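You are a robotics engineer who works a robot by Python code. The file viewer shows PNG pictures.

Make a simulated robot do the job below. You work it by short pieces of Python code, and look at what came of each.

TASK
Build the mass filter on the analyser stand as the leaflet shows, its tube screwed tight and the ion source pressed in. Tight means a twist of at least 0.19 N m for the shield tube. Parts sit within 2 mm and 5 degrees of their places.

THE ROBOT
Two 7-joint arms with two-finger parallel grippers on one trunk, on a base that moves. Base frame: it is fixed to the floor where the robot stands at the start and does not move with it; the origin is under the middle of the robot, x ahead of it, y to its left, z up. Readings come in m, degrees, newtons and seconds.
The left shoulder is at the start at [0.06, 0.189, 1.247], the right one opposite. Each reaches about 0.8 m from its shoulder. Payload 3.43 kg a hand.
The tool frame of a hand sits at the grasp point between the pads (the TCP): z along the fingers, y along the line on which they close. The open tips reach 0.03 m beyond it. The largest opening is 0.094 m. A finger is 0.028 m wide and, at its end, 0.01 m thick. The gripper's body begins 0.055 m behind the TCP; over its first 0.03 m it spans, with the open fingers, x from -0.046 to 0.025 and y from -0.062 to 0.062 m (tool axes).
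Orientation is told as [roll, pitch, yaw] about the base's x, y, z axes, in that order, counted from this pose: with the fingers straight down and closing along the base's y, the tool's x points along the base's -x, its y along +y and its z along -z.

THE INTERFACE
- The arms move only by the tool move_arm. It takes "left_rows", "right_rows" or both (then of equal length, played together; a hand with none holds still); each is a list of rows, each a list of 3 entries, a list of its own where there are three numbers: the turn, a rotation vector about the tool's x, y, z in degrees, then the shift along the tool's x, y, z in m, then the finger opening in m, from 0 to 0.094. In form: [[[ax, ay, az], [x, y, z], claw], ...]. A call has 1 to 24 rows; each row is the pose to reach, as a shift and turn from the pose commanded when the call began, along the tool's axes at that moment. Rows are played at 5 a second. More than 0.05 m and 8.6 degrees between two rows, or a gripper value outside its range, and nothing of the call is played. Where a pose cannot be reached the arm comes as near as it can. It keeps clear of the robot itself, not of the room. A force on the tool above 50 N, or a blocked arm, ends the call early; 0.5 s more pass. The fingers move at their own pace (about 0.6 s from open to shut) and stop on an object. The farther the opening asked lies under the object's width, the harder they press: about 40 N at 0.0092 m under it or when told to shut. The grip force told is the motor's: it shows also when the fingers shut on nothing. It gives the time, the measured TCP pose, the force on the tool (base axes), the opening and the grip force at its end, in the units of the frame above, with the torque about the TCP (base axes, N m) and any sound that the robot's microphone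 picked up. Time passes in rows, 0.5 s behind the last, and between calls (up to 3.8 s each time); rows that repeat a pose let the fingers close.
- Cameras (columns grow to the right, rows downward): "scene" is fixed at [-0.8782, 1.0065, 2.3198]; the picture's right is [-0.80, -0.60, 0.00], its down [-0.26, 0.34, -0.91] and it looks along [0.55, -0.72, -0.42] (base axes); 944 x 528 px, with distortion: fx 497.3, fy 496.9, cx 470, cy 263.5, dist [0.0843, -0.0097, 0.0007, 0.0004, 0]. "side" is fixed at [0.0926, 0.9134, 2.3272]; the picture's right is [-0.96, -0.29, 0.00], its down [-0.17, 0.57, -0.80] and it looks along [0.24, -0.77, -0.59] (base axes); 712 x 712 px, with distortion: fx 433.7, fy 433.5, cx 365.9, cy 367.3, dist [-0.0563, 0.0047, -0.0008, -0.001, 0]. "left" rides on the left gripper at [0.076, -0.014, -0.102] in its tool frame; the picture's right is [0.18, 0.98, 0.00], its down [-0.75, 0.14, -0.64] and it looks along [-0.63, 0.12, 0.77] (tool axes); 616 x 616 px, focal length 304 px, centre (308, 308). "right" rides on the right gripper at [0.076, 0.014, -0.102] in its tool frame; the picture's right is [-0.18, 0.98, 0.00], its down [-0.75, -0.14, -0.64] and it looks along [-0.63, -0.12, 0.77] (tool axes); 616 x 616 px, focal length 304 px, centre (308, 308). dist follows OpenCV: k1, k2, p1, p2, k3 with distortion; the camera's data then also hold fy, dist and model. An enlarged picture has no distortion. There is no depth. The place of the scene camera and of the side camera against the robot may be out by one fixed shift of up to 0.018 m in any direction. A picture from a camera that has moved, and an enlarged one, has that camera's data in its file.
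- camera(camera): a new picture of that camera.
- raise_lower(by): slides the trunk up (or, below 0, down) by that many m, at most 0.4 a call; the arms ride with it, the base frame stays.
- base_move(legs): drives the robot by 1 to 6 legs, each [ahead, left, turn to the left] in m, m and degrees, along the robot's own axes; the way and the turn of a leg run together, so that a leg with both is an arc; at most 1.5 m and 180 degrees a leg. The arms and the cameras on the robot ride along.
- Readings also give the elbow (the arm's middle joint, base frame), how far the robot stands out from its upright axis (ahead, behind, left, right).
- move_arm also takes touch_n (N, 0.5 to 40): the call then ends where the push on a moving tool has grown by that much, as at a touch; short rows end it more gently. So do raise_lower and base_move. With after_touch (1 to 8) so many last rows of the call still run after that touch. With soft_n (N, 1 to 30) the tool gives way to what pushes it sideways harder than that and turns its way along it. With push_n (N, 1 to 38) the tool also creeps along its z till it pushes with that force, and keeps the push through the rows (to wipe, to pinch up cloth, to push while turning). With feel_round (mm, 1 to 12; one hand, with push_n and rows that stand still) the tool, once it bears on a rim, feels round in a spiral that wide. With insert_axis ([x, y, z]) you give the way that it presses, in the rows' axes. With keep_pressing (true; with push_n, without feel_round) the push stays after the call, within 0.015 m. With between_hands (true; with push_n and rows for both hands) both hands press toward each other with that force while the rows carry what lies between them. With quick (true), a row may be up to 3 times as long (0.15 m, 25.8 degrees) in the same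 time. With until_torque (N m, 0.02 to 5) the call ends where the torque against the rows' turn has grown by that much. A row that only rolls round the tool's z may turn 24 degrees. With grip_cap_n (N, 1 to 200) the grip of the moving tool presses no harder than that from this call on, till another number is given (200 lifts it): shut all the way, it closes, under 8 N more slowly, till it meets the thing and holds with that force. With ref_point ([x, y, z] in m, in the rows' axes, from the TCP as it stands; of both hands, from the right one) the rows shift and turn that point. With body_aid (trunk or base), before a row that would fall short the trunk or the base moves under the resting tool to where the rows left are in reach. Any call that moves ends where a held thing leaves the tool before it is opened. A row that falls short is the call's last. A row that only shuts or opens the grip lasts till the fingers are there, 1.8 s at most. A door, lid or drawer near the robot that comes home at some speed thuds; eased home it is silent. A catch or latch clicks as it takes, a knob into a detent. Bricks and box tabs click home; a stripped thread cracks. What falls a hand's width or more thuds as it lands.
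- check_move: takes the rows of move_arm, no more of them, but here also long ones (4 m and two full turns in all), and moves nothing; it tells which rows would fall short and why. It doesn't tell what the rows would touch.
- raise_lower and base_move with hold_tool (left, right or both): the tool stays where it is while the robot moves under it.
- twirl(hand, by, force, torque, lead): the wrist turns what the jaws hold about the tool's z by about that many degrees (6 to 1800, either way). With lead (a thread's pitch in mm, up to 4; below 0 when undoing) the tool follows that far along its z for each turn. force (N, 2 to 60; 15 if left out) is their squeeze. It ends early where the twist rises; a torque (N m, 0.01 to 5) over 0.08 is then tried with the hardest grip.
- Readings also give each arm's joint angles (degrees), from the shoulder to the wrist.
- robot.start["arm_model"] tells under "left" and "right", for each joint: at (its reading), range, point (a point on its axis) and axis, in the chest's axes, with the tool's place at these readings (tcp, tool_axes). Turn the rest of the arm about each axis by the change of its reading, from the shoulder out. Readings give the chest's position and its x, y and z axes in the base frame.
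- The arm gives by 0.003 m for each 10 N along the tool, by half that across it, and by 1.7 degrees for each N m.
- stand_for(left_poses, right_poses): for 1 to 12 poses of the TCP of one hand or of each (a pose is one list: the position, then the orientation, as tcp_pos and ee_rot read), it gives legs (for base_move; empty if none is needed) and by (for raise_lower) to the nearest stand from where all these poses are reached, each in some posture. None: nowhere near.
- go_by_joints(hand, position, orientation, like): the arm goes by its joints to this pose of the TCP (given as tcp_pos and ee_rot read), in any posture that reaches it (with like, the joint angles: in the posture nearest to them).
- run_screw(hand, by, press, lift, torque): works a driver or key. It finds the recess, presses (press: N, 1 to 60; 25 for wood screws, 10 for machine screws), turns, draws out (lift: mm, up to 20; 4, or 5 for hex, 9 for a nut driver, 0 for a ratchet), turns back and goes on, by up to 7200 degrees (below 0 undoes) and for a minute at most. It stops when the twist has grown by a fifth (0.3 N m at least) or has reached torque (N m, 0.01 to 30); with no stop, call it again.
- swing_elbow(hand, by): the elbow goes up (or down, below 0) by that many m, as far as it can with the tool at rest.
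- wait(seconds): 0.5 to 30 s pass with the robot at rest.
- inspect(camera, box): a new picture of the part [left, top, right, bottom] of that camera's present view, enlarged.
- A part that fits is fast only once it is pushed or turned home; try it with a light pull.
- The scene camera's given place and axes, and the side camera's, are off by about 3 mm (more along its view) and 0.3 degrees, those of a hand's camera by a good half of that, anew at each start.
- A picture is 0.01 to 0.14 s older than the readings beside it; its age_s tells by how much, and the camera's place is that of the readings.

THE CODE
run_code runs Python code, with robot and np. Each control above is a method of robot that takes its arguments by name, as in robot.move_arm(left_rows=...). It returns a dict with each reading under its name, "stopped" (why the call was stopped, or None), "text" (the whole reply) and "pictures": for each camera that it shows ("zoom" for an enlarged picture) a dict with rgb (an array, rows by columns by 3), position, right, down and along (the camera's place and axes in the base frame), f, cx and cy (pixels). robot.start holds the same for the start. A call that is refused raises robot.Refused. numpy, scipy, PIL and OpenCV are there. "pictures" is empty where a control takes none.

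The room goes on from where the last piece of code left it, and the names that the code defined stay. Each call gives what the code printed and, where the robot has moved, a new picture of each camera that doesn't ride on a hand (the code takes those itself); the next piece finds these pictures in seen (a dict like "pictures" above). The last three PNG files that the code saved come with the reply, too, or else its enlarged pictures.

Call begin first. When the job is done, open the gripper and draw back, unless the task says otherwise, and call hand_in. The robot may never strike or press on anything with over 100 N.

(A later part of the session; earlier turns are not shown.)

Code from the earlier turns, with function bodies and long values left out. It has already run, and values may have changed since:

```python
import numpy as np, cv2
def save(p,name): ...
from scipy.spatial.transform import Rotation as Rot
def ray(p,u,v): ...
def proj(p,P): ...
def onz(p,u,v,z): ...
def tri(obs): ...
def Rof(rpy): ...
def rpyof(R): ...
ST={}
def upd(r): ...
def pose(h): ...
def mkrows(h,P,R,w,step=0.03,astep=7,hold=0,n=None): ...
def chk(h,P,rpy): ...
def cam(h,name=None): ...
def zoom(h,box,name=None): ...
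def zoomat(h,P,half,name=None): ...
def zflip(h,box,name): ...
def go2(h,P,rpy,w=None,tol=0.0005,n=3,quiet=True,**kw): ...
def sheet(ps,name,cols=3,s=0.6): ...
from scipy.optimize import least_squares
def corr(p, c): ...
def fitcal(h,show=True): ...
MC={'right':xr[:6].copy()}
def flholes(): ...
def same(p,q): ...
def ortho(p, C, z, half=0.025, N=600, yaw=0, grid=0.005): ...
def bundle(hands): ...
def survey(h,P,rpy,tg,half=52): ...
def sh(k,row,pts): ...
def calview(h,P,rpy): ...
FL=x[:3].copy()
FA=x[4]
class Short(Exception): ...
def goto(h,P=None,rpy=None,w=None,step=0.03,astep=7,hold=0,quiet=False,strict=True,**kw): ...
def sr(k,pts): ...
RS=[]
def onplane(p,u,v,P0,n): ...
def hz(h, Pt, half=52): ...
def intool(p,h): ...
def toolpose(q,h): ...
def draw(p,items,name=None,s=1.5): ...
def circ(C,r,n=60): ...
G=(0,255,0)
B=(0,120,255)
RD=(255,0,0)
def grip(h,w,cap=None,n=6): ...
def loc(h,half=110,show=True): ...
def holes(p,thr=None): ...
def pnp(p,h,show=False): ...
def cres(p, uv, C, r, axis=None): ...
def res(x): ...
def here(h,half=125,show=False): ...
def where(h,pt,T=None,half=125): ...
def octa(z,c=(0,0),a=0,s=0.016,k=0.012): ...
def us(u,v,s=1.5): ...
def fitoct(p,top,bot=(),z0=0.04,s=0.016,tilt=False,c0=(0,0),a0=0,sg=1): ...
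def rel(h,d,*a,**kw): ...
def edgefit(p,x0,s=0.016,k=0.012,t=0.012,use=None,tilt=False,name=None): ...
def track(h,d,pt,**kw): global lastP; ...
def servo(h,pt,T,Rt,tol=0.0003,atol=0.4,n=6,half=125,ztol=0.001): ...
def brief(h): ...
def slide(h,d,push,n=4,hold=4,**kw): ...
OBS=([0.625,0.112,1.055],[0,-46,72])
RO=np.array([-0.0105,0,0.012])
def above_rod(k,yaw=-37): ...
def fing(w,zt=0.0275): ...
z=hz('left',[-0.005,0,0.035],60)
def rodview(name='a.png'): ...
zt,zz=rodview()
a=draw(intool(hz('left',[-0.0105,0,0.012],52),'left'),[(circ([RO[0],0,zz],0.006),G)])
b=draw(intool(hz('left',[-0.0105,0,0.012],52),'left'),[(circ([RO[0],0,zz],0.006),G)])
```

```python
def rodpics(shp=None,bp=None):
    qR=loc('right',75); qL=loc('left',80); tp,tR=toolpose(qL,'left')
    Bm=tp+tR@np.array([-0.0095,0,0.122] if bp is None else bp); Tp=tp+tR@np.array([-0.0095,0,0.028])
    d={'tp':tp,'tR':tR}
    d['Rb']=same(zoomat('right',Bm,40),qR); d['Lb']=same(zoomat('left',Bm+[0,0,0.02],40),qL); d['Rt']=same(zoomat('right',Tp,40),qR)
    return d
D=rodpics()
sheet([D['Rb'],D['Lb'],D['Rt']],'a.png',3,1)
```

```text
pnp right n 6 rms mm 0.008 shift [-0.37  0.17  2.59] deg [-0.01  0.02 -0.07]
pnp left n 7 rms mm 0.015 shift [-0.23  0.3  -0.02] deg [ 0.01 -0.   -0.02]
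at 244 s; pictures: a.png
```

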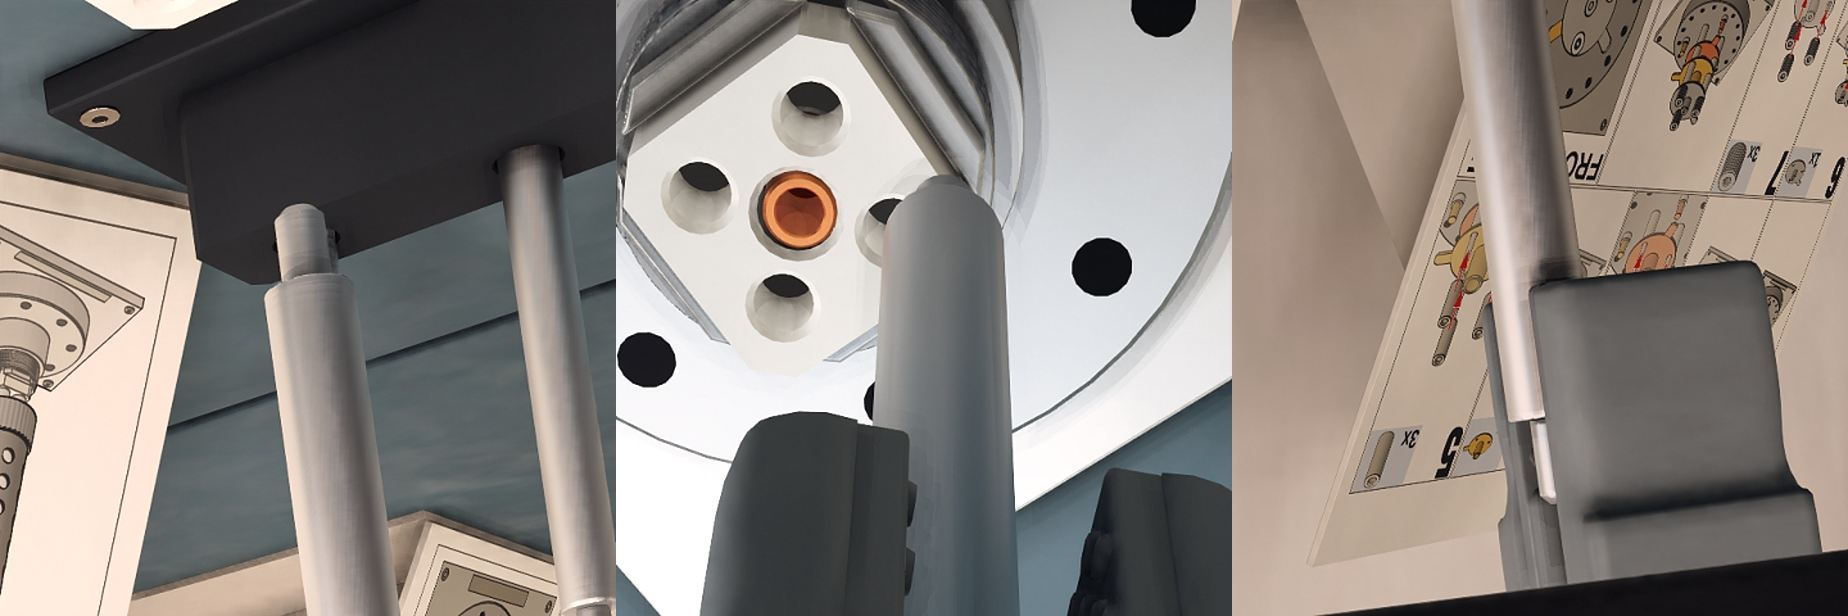

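```python
from scipy.ndimage import map_coordinates, gaussian_filter
def sil(p,A,ax,r,s):
    # silhouette points (both sides) of a cylinder at axial positions s
    o=np.array(p['position']); n=np.cross(ax,A-o); dist=np.linalg.norm(n); n/=dist; m=np.cross(n,ax); m*=np.sign(m@(o-A))
    out=[]
    for sg in (1,-1):
        off=r*(sg*n*np.sqrt(1-(r/dist)**2)+m*r/dist)
        out.append(A+np.outer(s,ax)+off)
    return out
def edgesearch(p,uv,nrm,rng):
    if 'sm' not in p or p.get('sm_id')!=id(p['rgb']): p['sm']=gaussian_filter(p['rgb'].astype(float),(1,1,0)); p['sm_id']=id(p['rgb'])
    t=np.arange(-rng,rng+0.01,0.5); tg=np.array([-nrm[1],nrm[0]])
    g=0
    for k in (-3,0,3):
        X=uv[0]+t*nrm[0]+k*tg[0]; Y=uv[1]+t*nrm[1]+k*tg[1]
        if X.min()<2 or Y.min()<2 or X.max()>613 or Y.max()>613: return None
        g=g+np.stack([np.gradient(map_coordinates(p['sm'][...,c],[Y,X],order=1)) for c in range(3)],1)
    g=np.linalg.norm(g,axis=1)/3; i=g.argmax()
    if g[i]<1.5 or i in (0,len(t)-1): return None
    d=0.5*(g[i-1]-g[i+1])/(g[i-1]-2*g[i]+g[i+1]+1e-9)
    return uv+nrm*(t[i]+0.5*d)
def raydist(p,uv,A,ax):
    o,d=ray(p,*uv); n=np.cross(d,ax); n/=np.linalg.norm(n); return abs((A-o)@n)
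def fitcyl(views,A,ax,r,rngs=(14,7,4),fixtilt=False):
    # views: list of (picture, axial positions); A keeps its z
    A=np.array(A,float); ax=np.array(ax,float)
    for rng in rngs:
        obs=[]
        for p,s in views:
            for S in sil(p,A,ax,r,np.array(s)):
                U=proj(p,S); tg=U[-1]-U[0]; tg/=np.linalg.norm(tg); nr=np.array([tg[1],-tg[0]])
                for uv in U:
                    e=edgesearch(p,uv,nr,rng)
                    if e is not None: obs.append((p,e))
        def mk(x): a=np.array([x[2],x[3],1.]); return np.array([x[0],x[1],A[2]]),a/np.linalg.norm(a)
        x0=np.array([A[0],A[1],ax[0]/ax[2],ax[1]/ax[2]])
        def res(x):
            A_,a_=mk(x); return np.r_[[(raydist(p,e,A_,a_)-r)*1000 for p,e in obs],(x[2:]-x0[2:])*(1000 if fixtilt else 2),(x[:2]-x0[:2])*20]
        s_=least_squares(res,x0,x_scale=[1e-3,1e-3,1e-2,1e-2],loss='cauchy',f_scale=0.12); A,ax=mk(s_.x)
    f=s_.fun[:-4]; print('cyl fit n',len(f),'inl',(np.abs(f)<0.15).sum(),'med %.3f'%np.median(np.abs(f)),'A',A.round(5),'tilt deg',np.degrees(ax[:2]).round(2))
    return A,ax
def cylitems(p,A,ax,r,s0,s1,c=G):
    Rr=Rot.align_vectors([ax],[[0,0,1]])[0].as_matrix()
    return [(S,c) for S in sil(p,A,ax,r,np.array([s0,s1]))]+[(circ([0,0,s],r)@Rr.T+A,c) for s in (s0,s1)]
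def fitpts(obs,r,A):
    def mk(x): a=np.array([x[2],x[3],1.]); return np.array([x[0],x[1],A[2]]),a/np.linalg.norm(a)
    s_=least_squares(lambda x:[(raydist(p,e,*mk(x))-r)*1000 for p,e in obs],[A[0],A[1],0,0],x_scale=[1e-3,1e-3,1e-2,1e-2]); print(s_.fun.round(2)); return mk(s_.x)
A0=D['tp']+D['tR']@np.array([-0.0095,0,0.122])
obs=[(D['Rb'],e) for e in [(265,295),(306,600),(353,285),(391,600)]]+[(D['Lb'],e) for e in [(270,235),(259,415),(387,240),(400,600)]]+[(D['Rt'],e) for e in [(223,10),(276,415),(313,10),(348,270)]]
A,ax=fitpts(obs,0.006,A0); print(A,ax)
def along(p,uv,A,ax,r,s0):
    return least_squares(lambda x:[cres(p,np.array(uv,float),A+ax*x[0],r,ax)],[s0],x_scale=1e-3,diff_step=None).x[0]
def near_s(p,uv,A,ax,r):
    # axial position of the near-side surface point seen at uv
    o,d=ray(p,*uv); w=o-A; dp=d-ax*(d@ax); wp=w-ax*(w@ax); a=dp@dp; b=2*dp@wp; c=wp@wp-r*r
    t=(-b-np.sqrt(max(b*b-4*a*c,0)))/(2*a); return (w+d*t)@ax
sb=near_s(D['Rb'],(308,274.5),A,ax,0.006); sb2=near_s(D['Lb'],(329,183),A,ax,0.006); st=near_s(D['Rt'],(293,420),A,ax,0.006); sp=near_s(D['Rb'],(299,203),A,ax,0.002); print(sb,sb2,st,sp)
A=A+ax*sb
A,ax=fitcyl([(D['Rb'],np.linspace(0.003,0.04,12)),(D['Lb'],np.linspace(0.005,0.055,12)),(D['Rt'],np.linspace(0.058,0.088,10))],A,ax,0.006,rngs=(5,4))
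RL=st-sb; print('body length',RL,'in tool',D['tR'].T@(A-D['tp'])*1000,D['tR'].T@(A+ax*RL-D['tp'])*1000)
sheet([draw(D[k],cylitems(D[k],A,ax,0.006,0,RL)+cylitems(D[k],A,ax,0.0032,-0.0097,0,B),s=1) for k in ['Rb','Lb','Rt']],'a.png',3,1)
```

```text
[-0.32 -0.23 -0.09 -0.87 -0.15 -0.25 -0.27 -0.17 -0.49 -0.2  -0.02 -0.2 ]
[0.6685 0.2835 0.9631] [-0.0036 -0.0027  1.    ]
0.0002487642125104336 0.00032043700053050687 0.10963632643641025 -0.010999914223728374
cyl fit n 63 inl 56 med 0.036 A [0.6684 0.2834 0.9634] tilt deg [-0.14 -0.03]
body length 0.10938756222389981 in tool [-10.1317   0.0252 121.7558] [-10.0907  -0.1149  12.3668]
at 244 s; pictures: a.png
```

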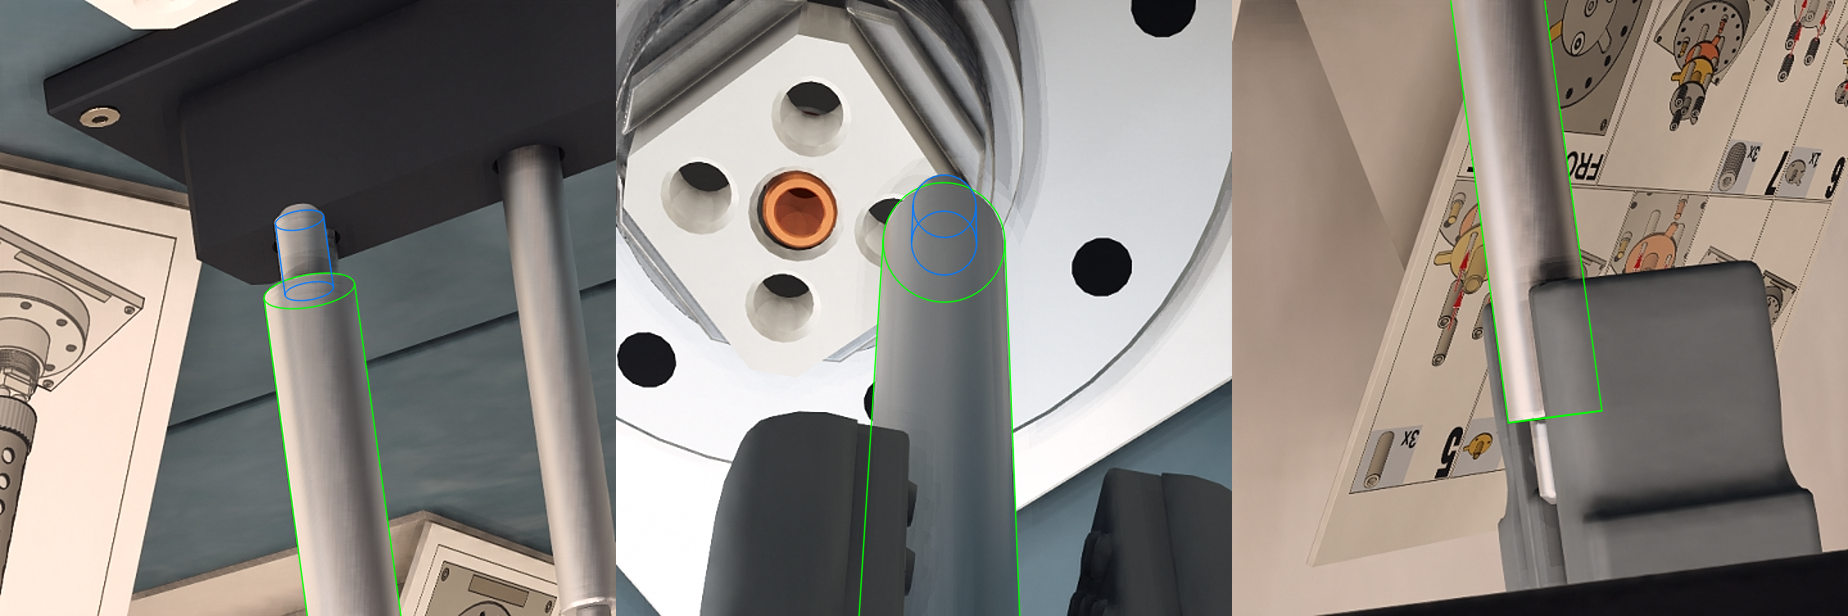

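```python
def hole(a): return FL*[1,1,0]+[0.0001,0,0.924]+0.01131*np.array([np.cos(np.radians(a)),np.sin(np.radians(a)),0])
def setrod(A,ax,D):
    global rodB,rodAx,rodTip
    rodB=D['tR'].T@(A-D['tp']); rodAx=D['tR'].T@ax; rodTip=rodB-rodAx*0.011
def rodR(yaw,lean=(0,0)):
    R=Rof([0,0,yaw]); t=np.array([lean[0],lean[1],1.]); t/=np.linalg.norm(t)
    return Rot.align_vectors([t],[R@rodAx])[0].as_matrix()@R
setrod(A,ax,D)
H=hole(FA-45); R=rodR(-37)
goto('left',H+[0,0,0.015]-R@rodTip,R,step=0.012,quiet=True)
servo('left',rodTip,H+[0,0,0.003],R,tol=0.0004,half=80)
zoomat('right',H,30,'a.png')
rel('left',[0,0,-0.016],step=0.0015,touch_n=3.5)
P,tp,tR,q=where('left',rodB,H,half=80)
zoomat('right',H,30,'b.png')
```

```text
err mm [  0.79   1.32 -12.85] deg [-0.04  0.16  0.04]
  err mm [ 0.57  0.57 -0.54] deg [0.01 0.21 0.04]
  err mm [-0.19  0.35 -0.27] deg [-0.06  0.17  0.03]
left t 249.9 pos [0.6742, 0.2631, 1.0447] rot [0.0, 0.0, -37.0] F [-0.2, 0.2, -0.5] T [0.0, 0.05, 0.0] w 0.0111 g 26.9 stop stopped in row 11 (left hand): the force on the tool changed by as much as was asked; the commanded pose now lies on the row's line, as far along as the tool got
  point [0.6811 0.2551 0.9243] off axis mm [ 0.43 -0.68] rpy [ -0.05   0.03 -37.04]
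at 250 s; pictures: scene, side, a.png, b.png
```

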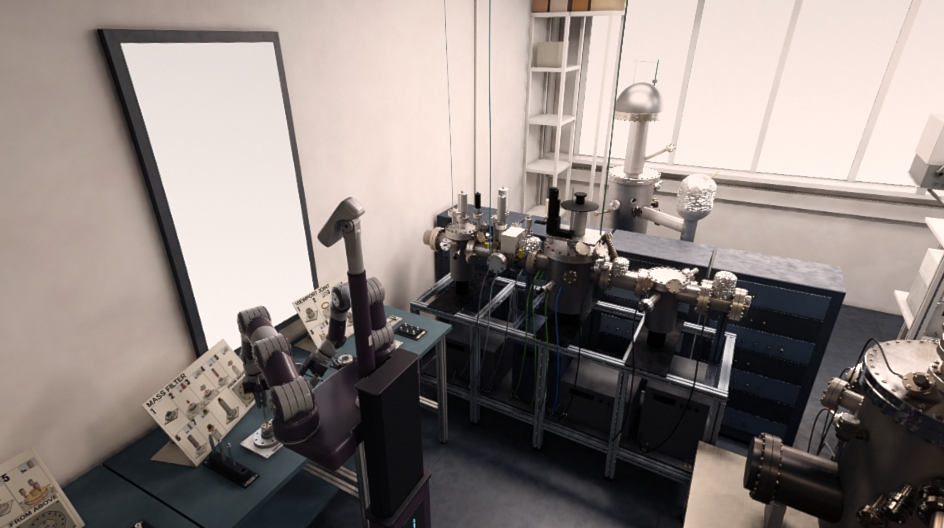

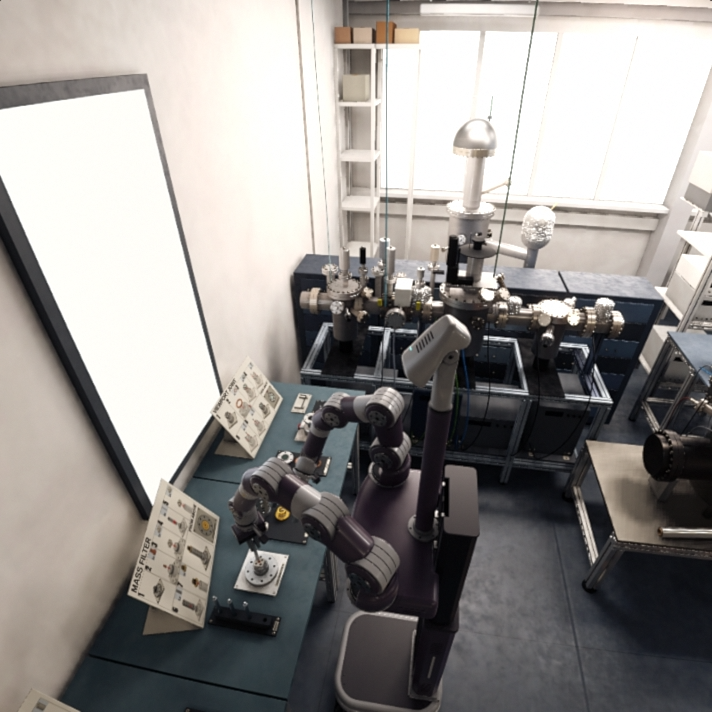

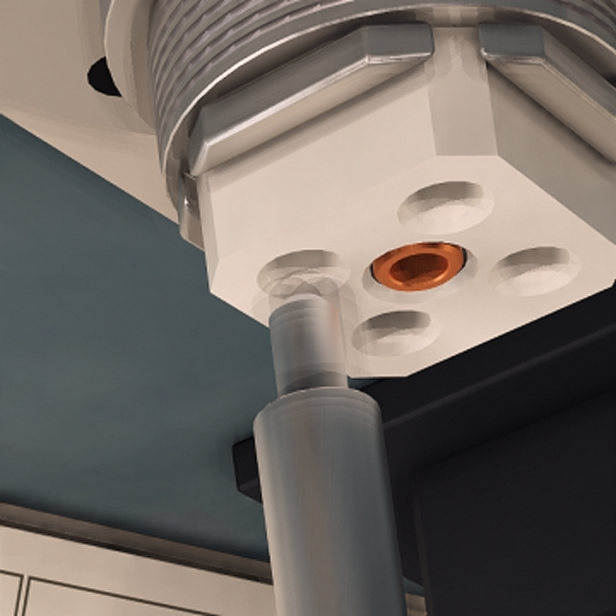

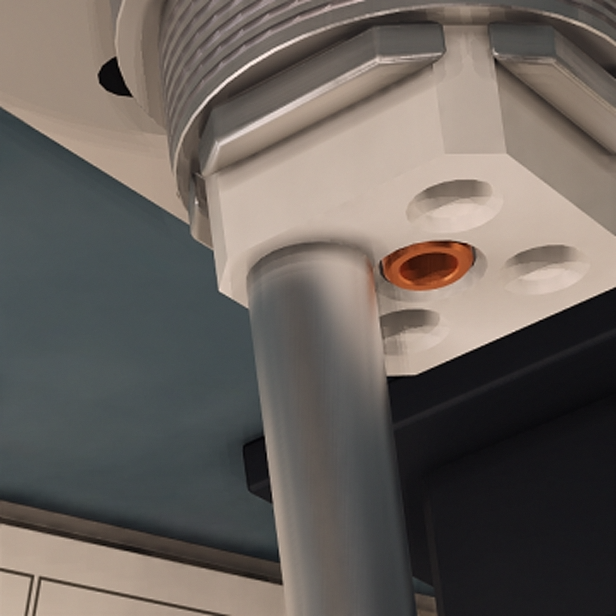

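```python
def release_rod():
    grip('left',0.026,n=4)
    p,Rc=pose('left')
    rel('left',Rc[:,0]*0.006+[0,0,0.002],step=0.003,quiet=True)
    rel('left',Rc[:,0]*0.004+[0,0,0.045],step=0.008,quiet=True)
def checkrods(angs,name):
    qR=loc('right',75); z=same(zoomat('right',[FL[0],FL[1],0.985],85),qR)
    it=[]
    for a in angs: it+=cylitems(z,hole(a),np.array([0,0,1.]),0.0059,0,0.1097)
    draw(z,it,name); return z
release_rod()
checkrods([FA-45],'a.png')
goto('left',[0.62,0.40,1.09],[0,0,-37],quiet=True)
above_rod(1)
def rod_down():
    z=cam('left'); zz=(toolpose(corr(z,MC['left']),'left')[0][2]+pose('left')[0][2])/2-0.980
    rel('left',[0,0,-(zz-0.012)],step=0.005,touch_n=4)
def rodview(name='b.png'):
    z=hz('left',[-0.0105,0,0.012],52); zt=intool(z,'left'); zz=(toolpose(z,'left')[0][2]+pose('left')[0][2])/2-0.980; print('shoulder z in tool',zz)
    draw(zt,[(circ([RO[0],0,zz],0.0059),G),(circ([RO[0],0,zz-0.011],0.002),G)],name); return zt,zz
rod_down(); zt,zz=rodview()
```

```text
left t 251.1 pos [0.6719, 0.2624, 1.0455] rot [0.0, 0.0, -37.0] F [-0.3, 0.2, 0.8] T [0.02, 0.0, 0.0] w 0.0259 g 0.1 stop None
pnp right n 6 rms mm 0.013 shift [-0.27  0.25  2.54] deg [-0.    0.02 -0.07]
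left t 257.6 pos [0.6149, 0.4318, 1.0292] rot [0.0, -0.4, -37.4] F [-0.6, 0.4, -0.1] T [-0.01, -0.01, -0.01] w 0.0259 g 0.0 stop None
left t 259.6 pos [0.6174, 0.4317, 0.9925] rot [0.0, -0.4, -37.4] F [-0.2, 0.2, -0.4] T [0.0, 0.01, -0.01] w 0.0259 g 0.1 stop None
shoulder z in tool 0.012627023863630127
at 260 s; pictures: scene, side, a.png, b.png
```

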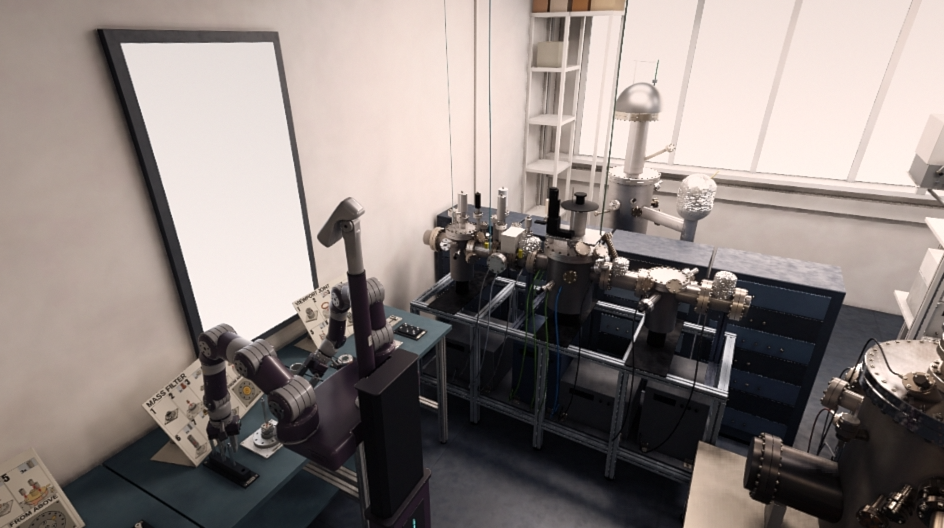

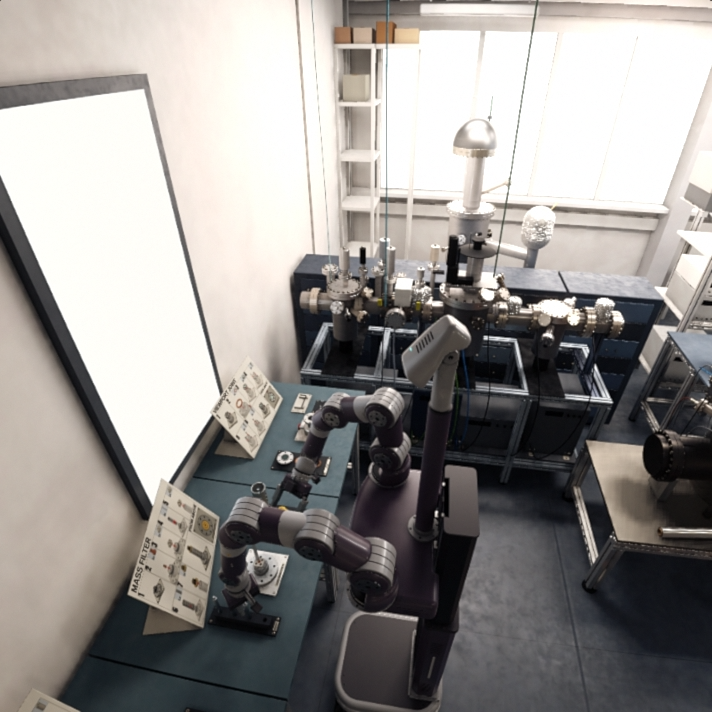

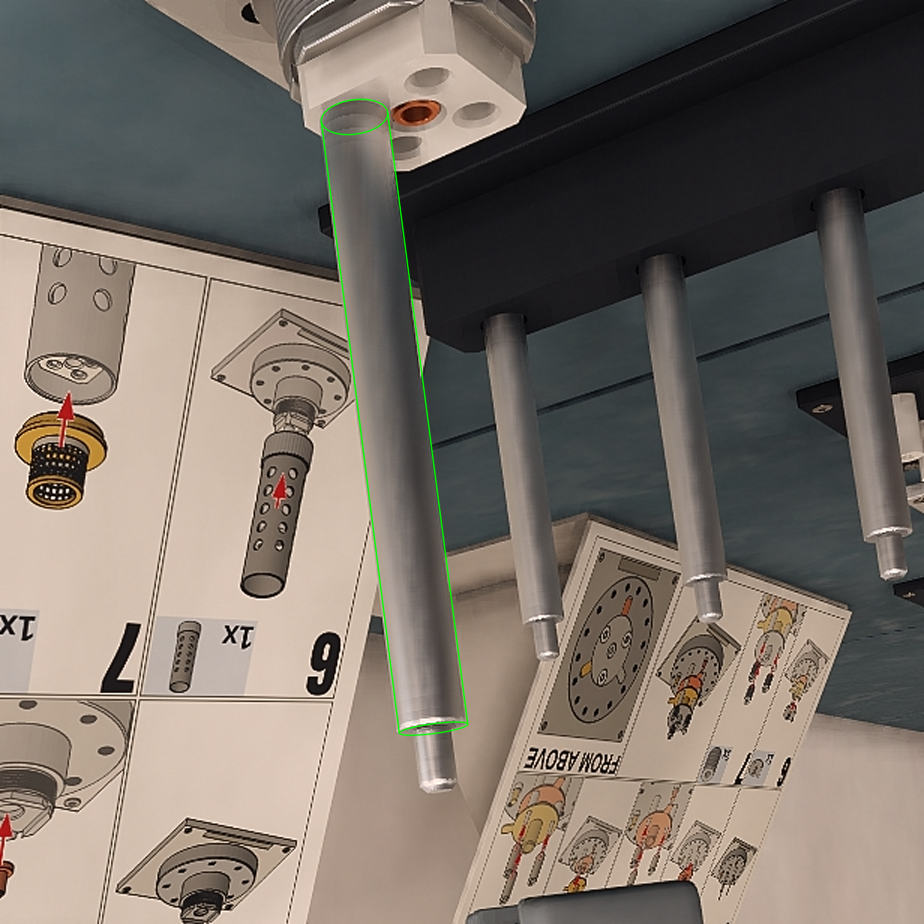

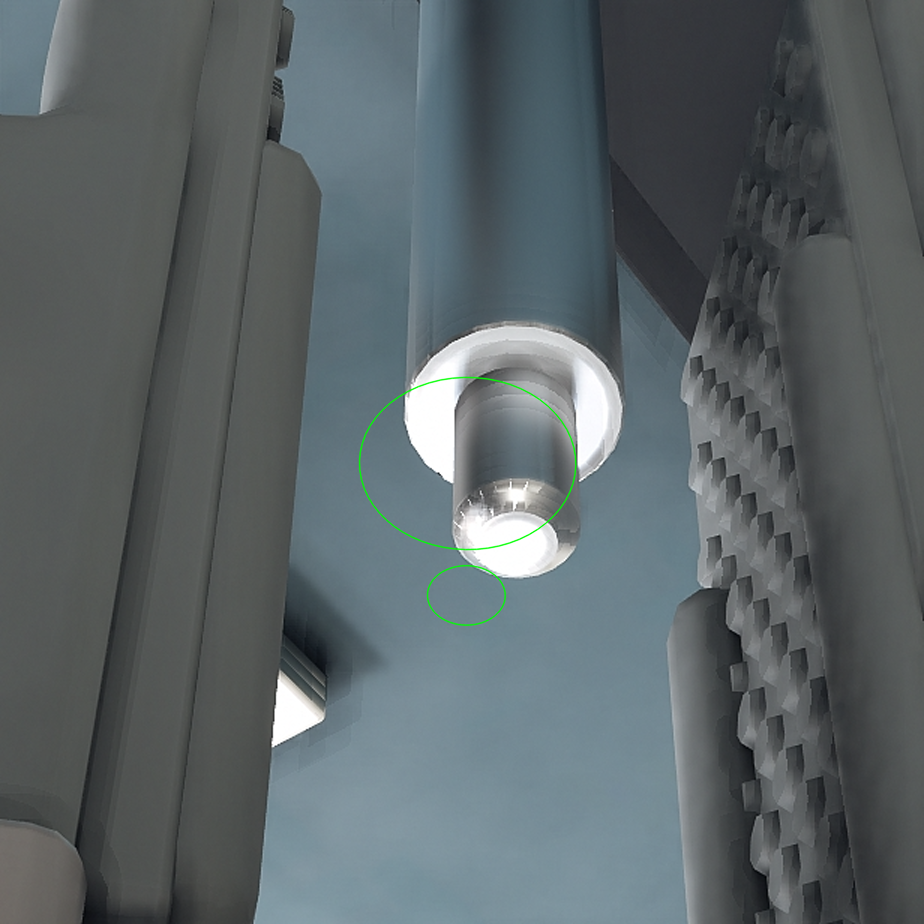

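```python
def findshoulder(zt,zz):
    g=gaussian_filter(zt['rgb'].min(2).astype(float),1.2)
    a=np.radians(np.linspace(-115,115,60)); u=np.stack([np.cos(a),np.sin(a),0*a],1)
    def score(x,y):
        C=np.array([x,y,zz]); A_=proj(zt,C+0.00565*u); B_=proj(zt,C+0.0062*u)
        return (map_coordinates(g,A_.T[::-1],order=1)-map_coordinates(g,B_.T[::-1],order=1)).clip(-20,90).mean()
    best=max((score(x,y),x,y) for x in np.arange(-0.017,-0.003,0.0003) for y in np.arange(-0.006,0.006,0.0003))
    best=max((score(x,y),x,y) for x in best[1]+np.arange(-4,5)*0.00007 for y in best[2]+np.arange(-4,5)*0.00007)
    return best
def pickservo(tol=0.0004,n=6):
    for i in range(n+1):
        z=hz('left',[-0.0105,0,0.012],52); zt=intool(z,'left'); zz=(toolpose(z,'left')[0][2]+pose('left')[0][2])/2-0.980
        s,x,y=findshoulder(zt,zz); print('  rod in tool',round(x*1000,2),round(y*1000,2),round(zz*1000,2),'score',round(s,1))
        if s<25: draw(zt,[(circ([x,y,zz],0.0059),RD)],'b.png'); raise Short('no rod')
        e=np.array([x-RO[0],y+0.0001,0])
        if (abs(e[0])<tol and abs(e[1])<0.0007) or i==n: break
        rel('left',pose('left')[1]@e,step=0.004,quiet=True)
    draw(zt,[(circ([x,y,zz],0.0059),G)],'b.png',s=1); return x,y,zz
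px=pickservo()
```

```text
rod in tool -6.66 1.87 12.63 score 89.7
  rod in tool -10.49 -0.53 13.09 score 89.9
at 260 s; pictures: scene, side, b.png
```

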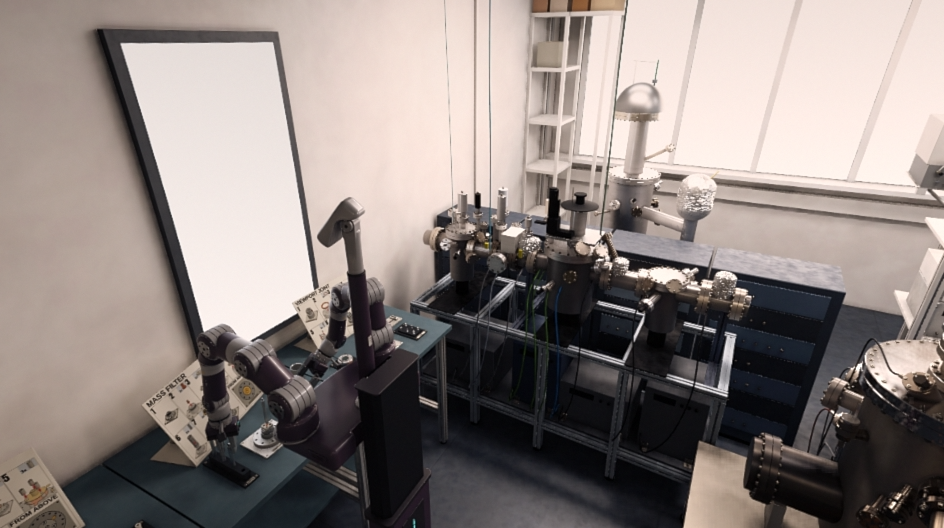

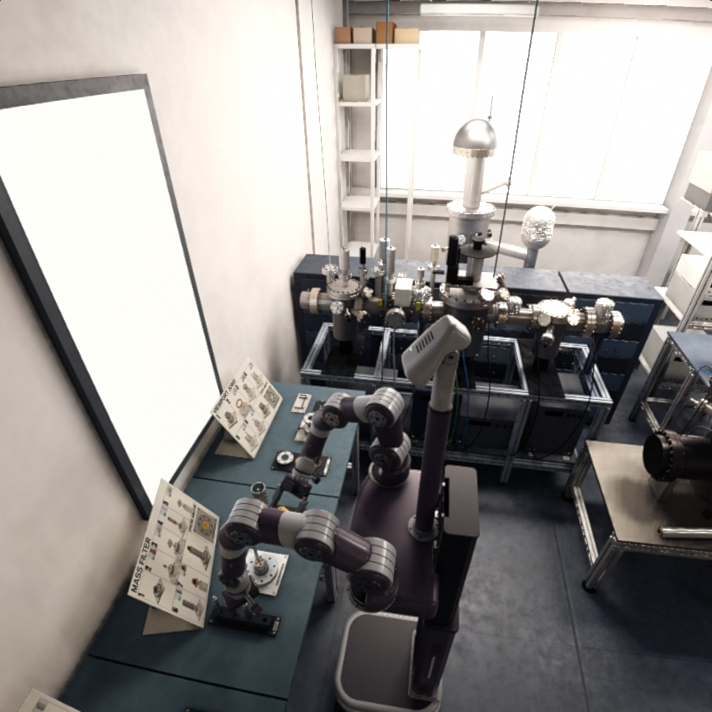

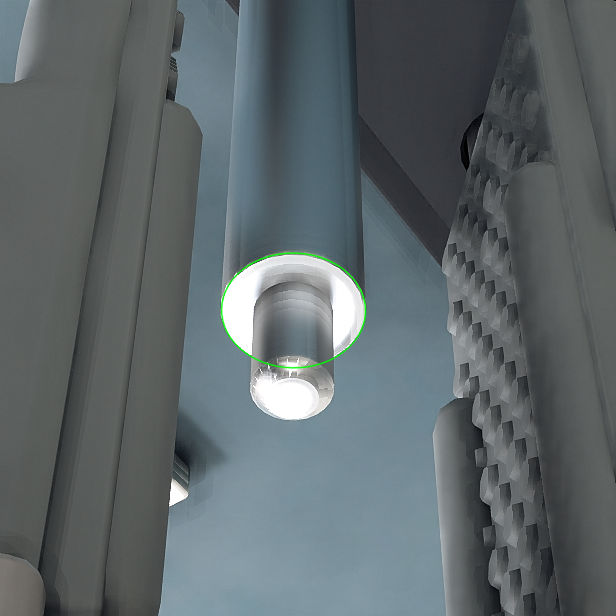

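```python
def take_rod():
    grip('left',0.0,32)
    assert 0.0095<ST['left_width']<0.0125
    rel('left',[0,0,0.008],step=0.002,quiet=True)
    assert ST['left_width']>0.009
    rel('left',[0,0,0.036],step=0.004)
    assert ST['left_width']>0.009
    rel('left',[0,0,0.05],step=0.012,quiet=True)
    goto('left',[0.642,0.297,1.087],[0,0,-37],step=0.02,hold=2)
    upd(robot.wait(seconds=0.5))
def measure_rod(px):
    global D
    D=rodpics(bp=[px[0],0,px[2]+0.1095])
    A=D['tp']+D['tR']@np.array([px[0],0,px[2]+0.1095]); ax=-D['tR'][:,2]
    views=[(D['Rb'],np.linspace(0.003,0.04,12)),(D['Lb'],np.linspace(0.005,0.055,12)),(D['Rt'],np.linspace(0.058,0.088,10))]
    A,ax=fitcyl(views,A,ax,0.0059,rngs=(12,6,4))
    # shoulder height from the right camera
    n=D['Rb']['position']-A; n-=ax*(n@ax); n/=np.linalg.norm(n); t=np.cross(ax,n); ss=[]
    for a in np.radians([-62,-55,-48,-40,40,48,55,62]):
        Pp=A+0.0059*(n*np.cos(a)+t*np.sin(a)); uv=proj(D['Rb'],Pp); dn=proj(D['Rb'],Pp+ax*0.001)-uv
        e=edgesearch(D['Rb'],uv,dn/np.linalg.norm(dn),12)
        if e is not None: ss.append((e-uv)@dn/(dn@dn)*0.001)
    print('end shift mm',(np.array(ss)*1000).round(2)); A=A+ax*np.median(ss)
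    setrod(A,ax,D); print('rod in tool: bottom',(rodB*1000).round(2),'top',((rodB+rodAx*0.1094)*1000).round(2))
    sheet([draw(D[k],cylitems(D[k],A,ax,0.0059,0,0.1094)+cylitems(D[k],A,ax,0.0032,-0.0097,0,B),s=1) for k in ['Rb','Lb','Rt']],'a.png',3,1)
take_rod(); measure_rod(px)
```

```text
left t 262.2 pos [0.6156, 0.4366, 0.9932] rot [-0.1, -0.4, -37.4] F [0.1, -0.5, 2.4] T [-0.03, -0.01, 0.03] w 0.011 g 26.6 stop None
left t 265.5 pos [0.6149, 0.4353, 1.0385] rot [0.0, -0.2, -37.6] F [0.7, 0.7, -1.3] T [0.04, -0.01, 0.0] w 0.011 g 27.1 stop None
left t 269.1 pos [0.6439, 0.2988, 1.0873] rot [0.2, -0.2, -37.0] F [-0.9, 0.8, -0.7] T [-0.01, 0.02, 0.02] w 0.011 g 26.4 stop None
pnp right n 6 rms mm 0.012 shift [-0.36  0.17  2.6 ] deg [-0.01  0.04 -0.06]
pnp left n 7 rms mm 0.018 shift [-1.39 -0.65  0.04] deg [ 0.02 -0.04 -0.04]
cyl fit n 63 inl 61 med 0.046 A [0.6513 0.2914 0.9654] tilt deg [ 0.23 -0.17]
end shift mm [0.18 0.04 0.12 0.22 0.18 0.21 0.2  0.13]
rod in tool: bottom [-10.24  -0.09 122.42] top [-10.93   0.09  13.01]
at 270 s; pictures: scene, side, a.png
```

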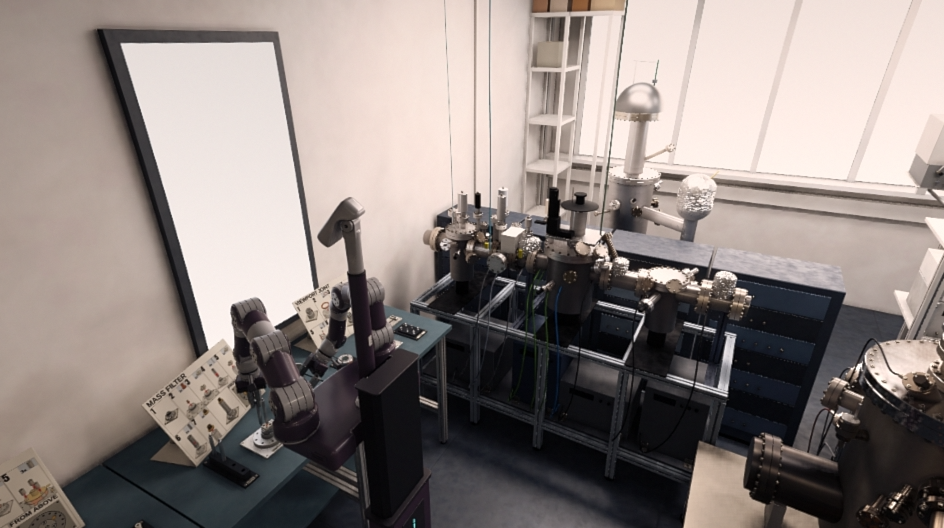

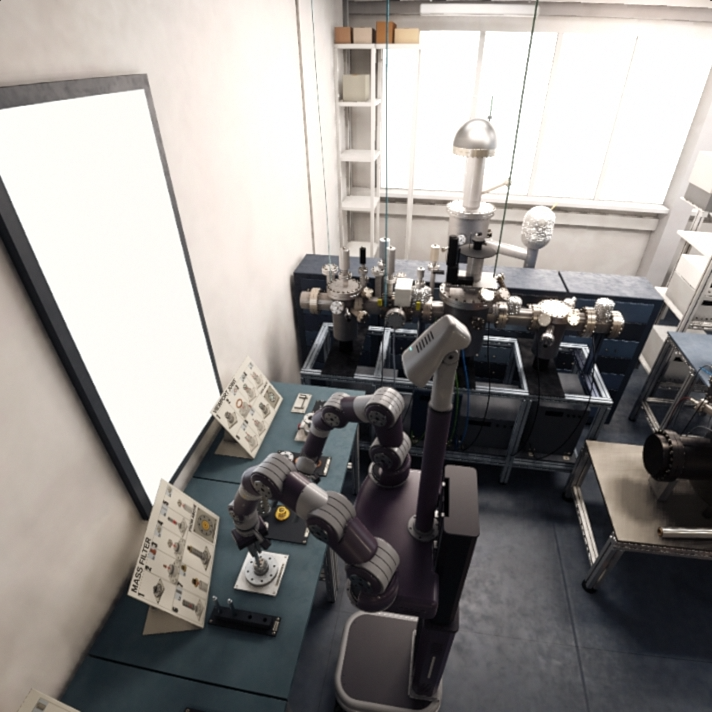

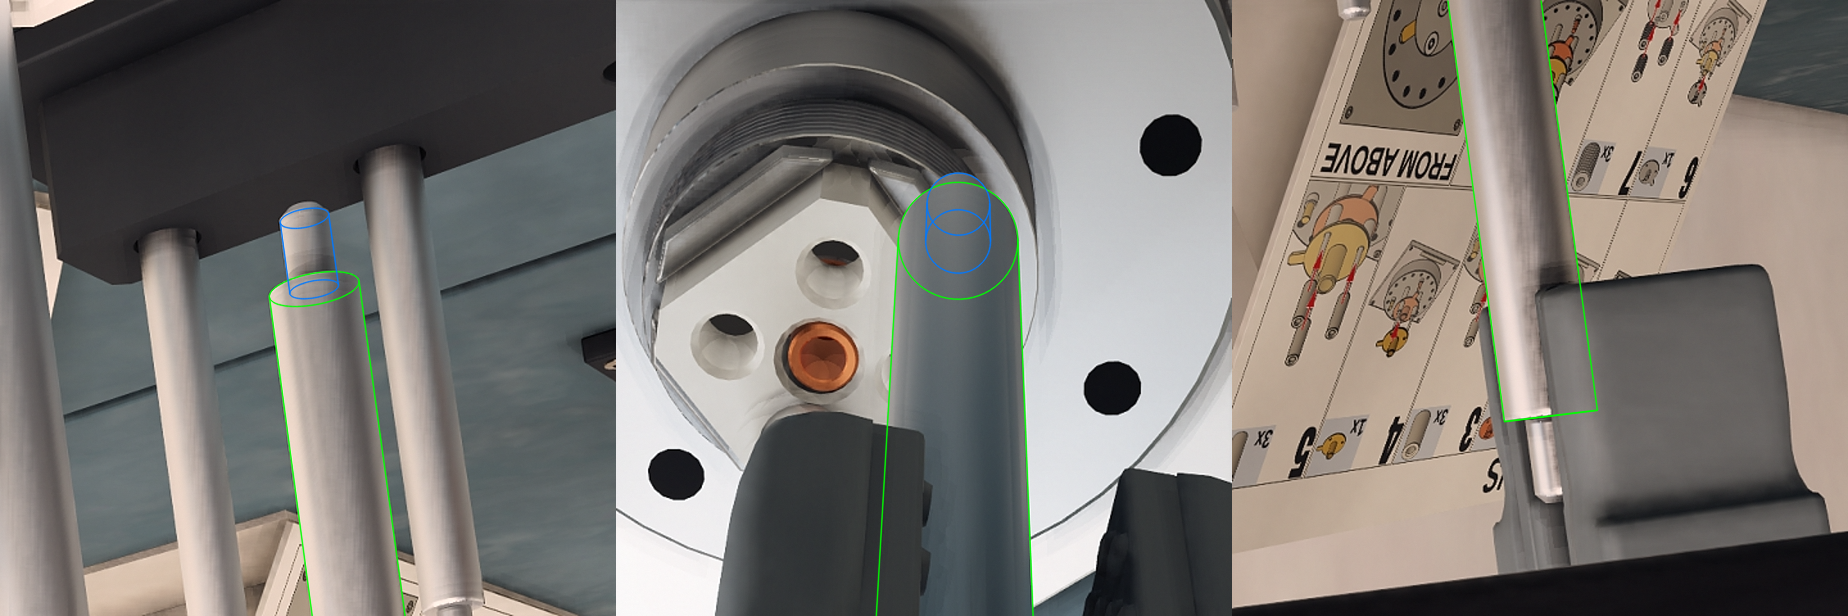

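```python
def place_rod(ang,yaw,out,lean=0.0):
    H=hole(ang); o=np.array([np.cos(np.radians(out)),np.sin(np.radians(out)),0]); R=rodR(yaw,o[:2]*np.radians(lean))
    goto('left',H+o*0.018+[0,0,0.028]-R@rodTip,R,step=0.012,quiet=True)
    servo('left',rodTip,H+o*0.006+[0,0,0.012],R,tol=0.0015,half=80,ztol=0.002,n=2)
    servo('left',rodTip,H+[0,0,0.003],R,tol=0.0004,half=80)
    qR=loc('right',75,False); a=same(zoomat('right',H+[0,0,0.115],40),qR)
    return H,R,a
def lower_rod(H,a):
    rel('left',[0,0,-0.016],step=0.0015,touch_n=3.5)
    P,tp,tR,q=where('left',rodB,H,half=80)
    b=zoomat('right',H,30); c=zoomat('right',H+[0,0,0.11],40)
    sheet([a,b,c],'a.png',3,1); return P
H,R,a=place_rod(FA+45,-70,98)
P=lower_rod(H,a)
```

```text
err mm [  3.24  -8.94 -17.09] deg [-0.03 -0.22 -0.17]
  err mm [ 0.91  1.28 -0.58] deg [ 0.3   0.04 -0.23]
  err mm [-0.83 -0.15 -0.54] deg [-0.    0.28  0.16]
  err mm [ 0.   -6.09 -9.55] deg [-0.    0.27  0.16]
  err mm [ 1.35 -0.9  -1.  ] deg [-0.18 -0.38  0.27]
  err mm [ 0.52 -0.33  0.16] deg [ 0.14 -0.15 -0.25]
  err mm [-0.44 -0.05  0.42] deg [-0.24  0.11 -0.22]
  err mm [-1.45  0.58  0.8 ] deg [0.15 0.38 0.29]
  err mm [ 0.9   0.28 -0.  ] deg [-0.1  -0.2  -0.13]
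  err mm [1.04 0.01 0.03] deg [-0.12 -0.17 -0.09]
left t 278.3 pos [0.6749, 0.2824, 1.0461] rot [-0.2, -0.2, -69.9] F [-0.1, 0.6, -1.0] T [0.03, 0.03, 0.01] w 0.011 g 26.3 stop stopped in row 11 (left hand): the force on the tool changed by as much as was asked; the commanded pose now lies on the row's line, as far along as the tool got
  point [0.6779 0.2708 0.9244] off axis mm [-0.55 -0.89] rpy [ -0.09  -0.2  -69.93]
at 278 s; pictures: scene, side, a.png
```

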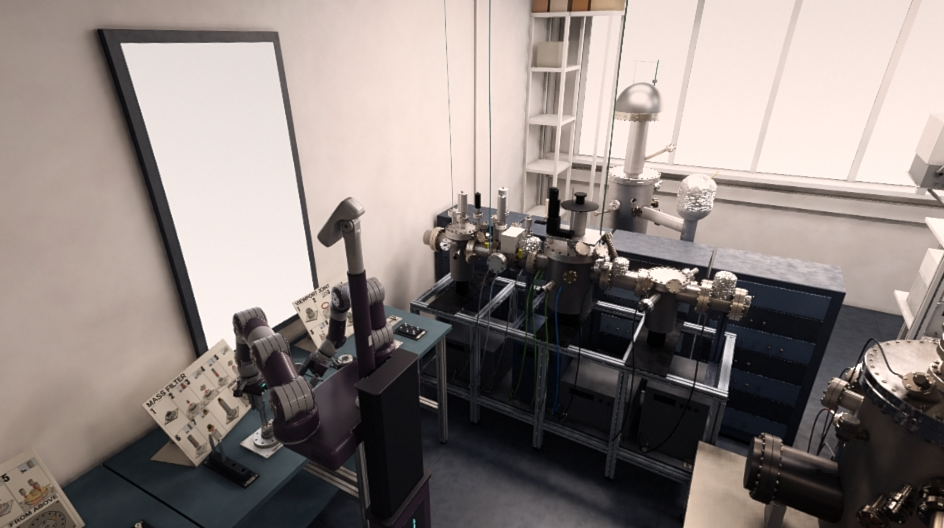

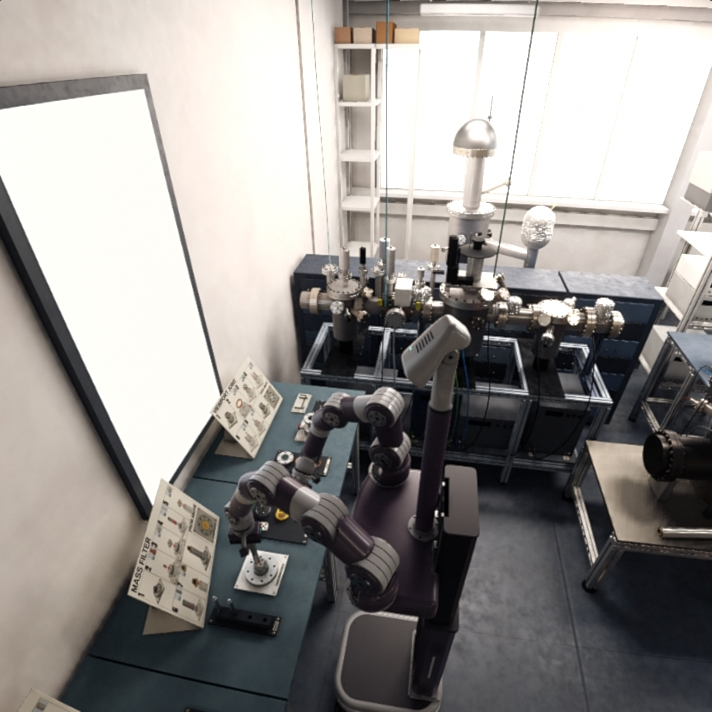

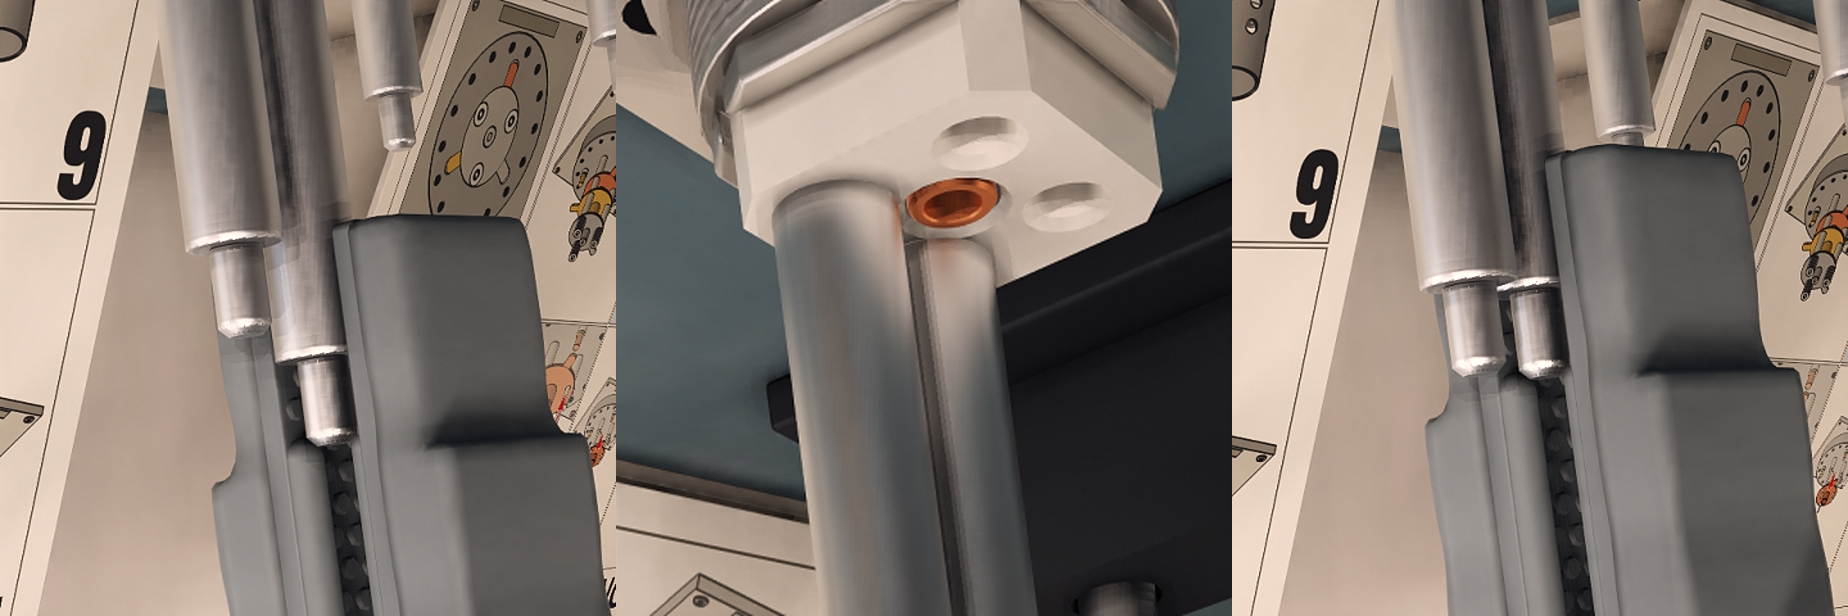

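```python
release_rod()
checkrods([FA-45,FA+45],'c.png')
goto('left',[0.66,0.40,1.09],[0,0,-37],quiet=True)
above_rod(2); rod_down(); px=pickservo()
take_rod(); measure_rod(px)
```

```text
left t 279.5 pos [0.6732, 0.2826, 1.0468] rot [-0.2, -0.2, -69.9] F [1.4, -0.6, -0.6] T [0.02, -0.02, 0.04] w 0.026 g 0.0 stop None
pnp right n 6 rms mm 0.010 shift [-0.27  0.08  2.65] deg [-0.02  0.02 -0.07]
left t 285.9 pos [0.6643, 0.4399, 1.029] rot [0.2, 0.1, -37.0] F [0.8, -0.5, 0.2] T [-0.02, 0.0, 0.0] w 0.026 g 0.1 stop None
left t 287.9 pos [0.6654, 0.4399, 0.9906] rot [0.2, 0.1, -37.0] F [-0.2, -0.2, 0.3] T [0.0, 0.01, 0.02] w 0.026 g 0.1 stop None
  rod in tool -9.04 1.2 11.26 score 70.4
  rod in tool -9.57 0.07 10.83 score 73.1
  rod in tool -11.97 -1.04 11.88 score 79.4
  rod in tool -10.24 -1.13 11.59 score 70.2
  rod in tool -9.96 -0.0 12.08 score 70.1
  rod in tool -10.84 0.67 11.36 score 80.4
  rod in tool -11.97 0.07 12.86 score 79.8
left t 292.9 pos [0.6633, 0.443, 0.9929] rot [0.1, 0.0, -36.9] F [0.5, -0.8, -0.3] T [-0.05, -0.01, 0.01] w 0.0107 g 30.9 stop None
left t 296.4 pos [0.6644, 0.4426, 1.0368] rot [0.1, 0.0, -36.9] F [-0.8, 0.2, -0.6] T [0.04, 0.04, -0.06] w 0.0107 g 31.1 stop None
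left t 300.0 pos [0.6427, 0.2948, 1.0852] rot [0.1, -0.2, -36.9] F [-0.3, 0.4, -1.6] T [0.0, 0.03, 0.0] w 0.0107 g 30.6 stop None
pnp right n 6 rms mm 0.014 shift [-0.43  0.19  2.57] deg [-0.01  0.04 -0.06]
pnp left n 7 rms mm 0.017 shift [-0.49 -0.1  -0.41] deg [-0.02 -0.04 -0.04]
cyl fit n 60 inl 54 med 0.047 A [0.6523 0.287  0.963 ] tilt deg [ 0.2 -0.2]
end shift mm [0.44 0.63 0.79 0.93 0.74 0.68 0.77 0.74]
rod in tool: bottom [-11.18  -0.01 121.61] top [-11.81   0.07  12.22]
at 301 s; pictures: scene, side, c.png, b.png, a.png
```

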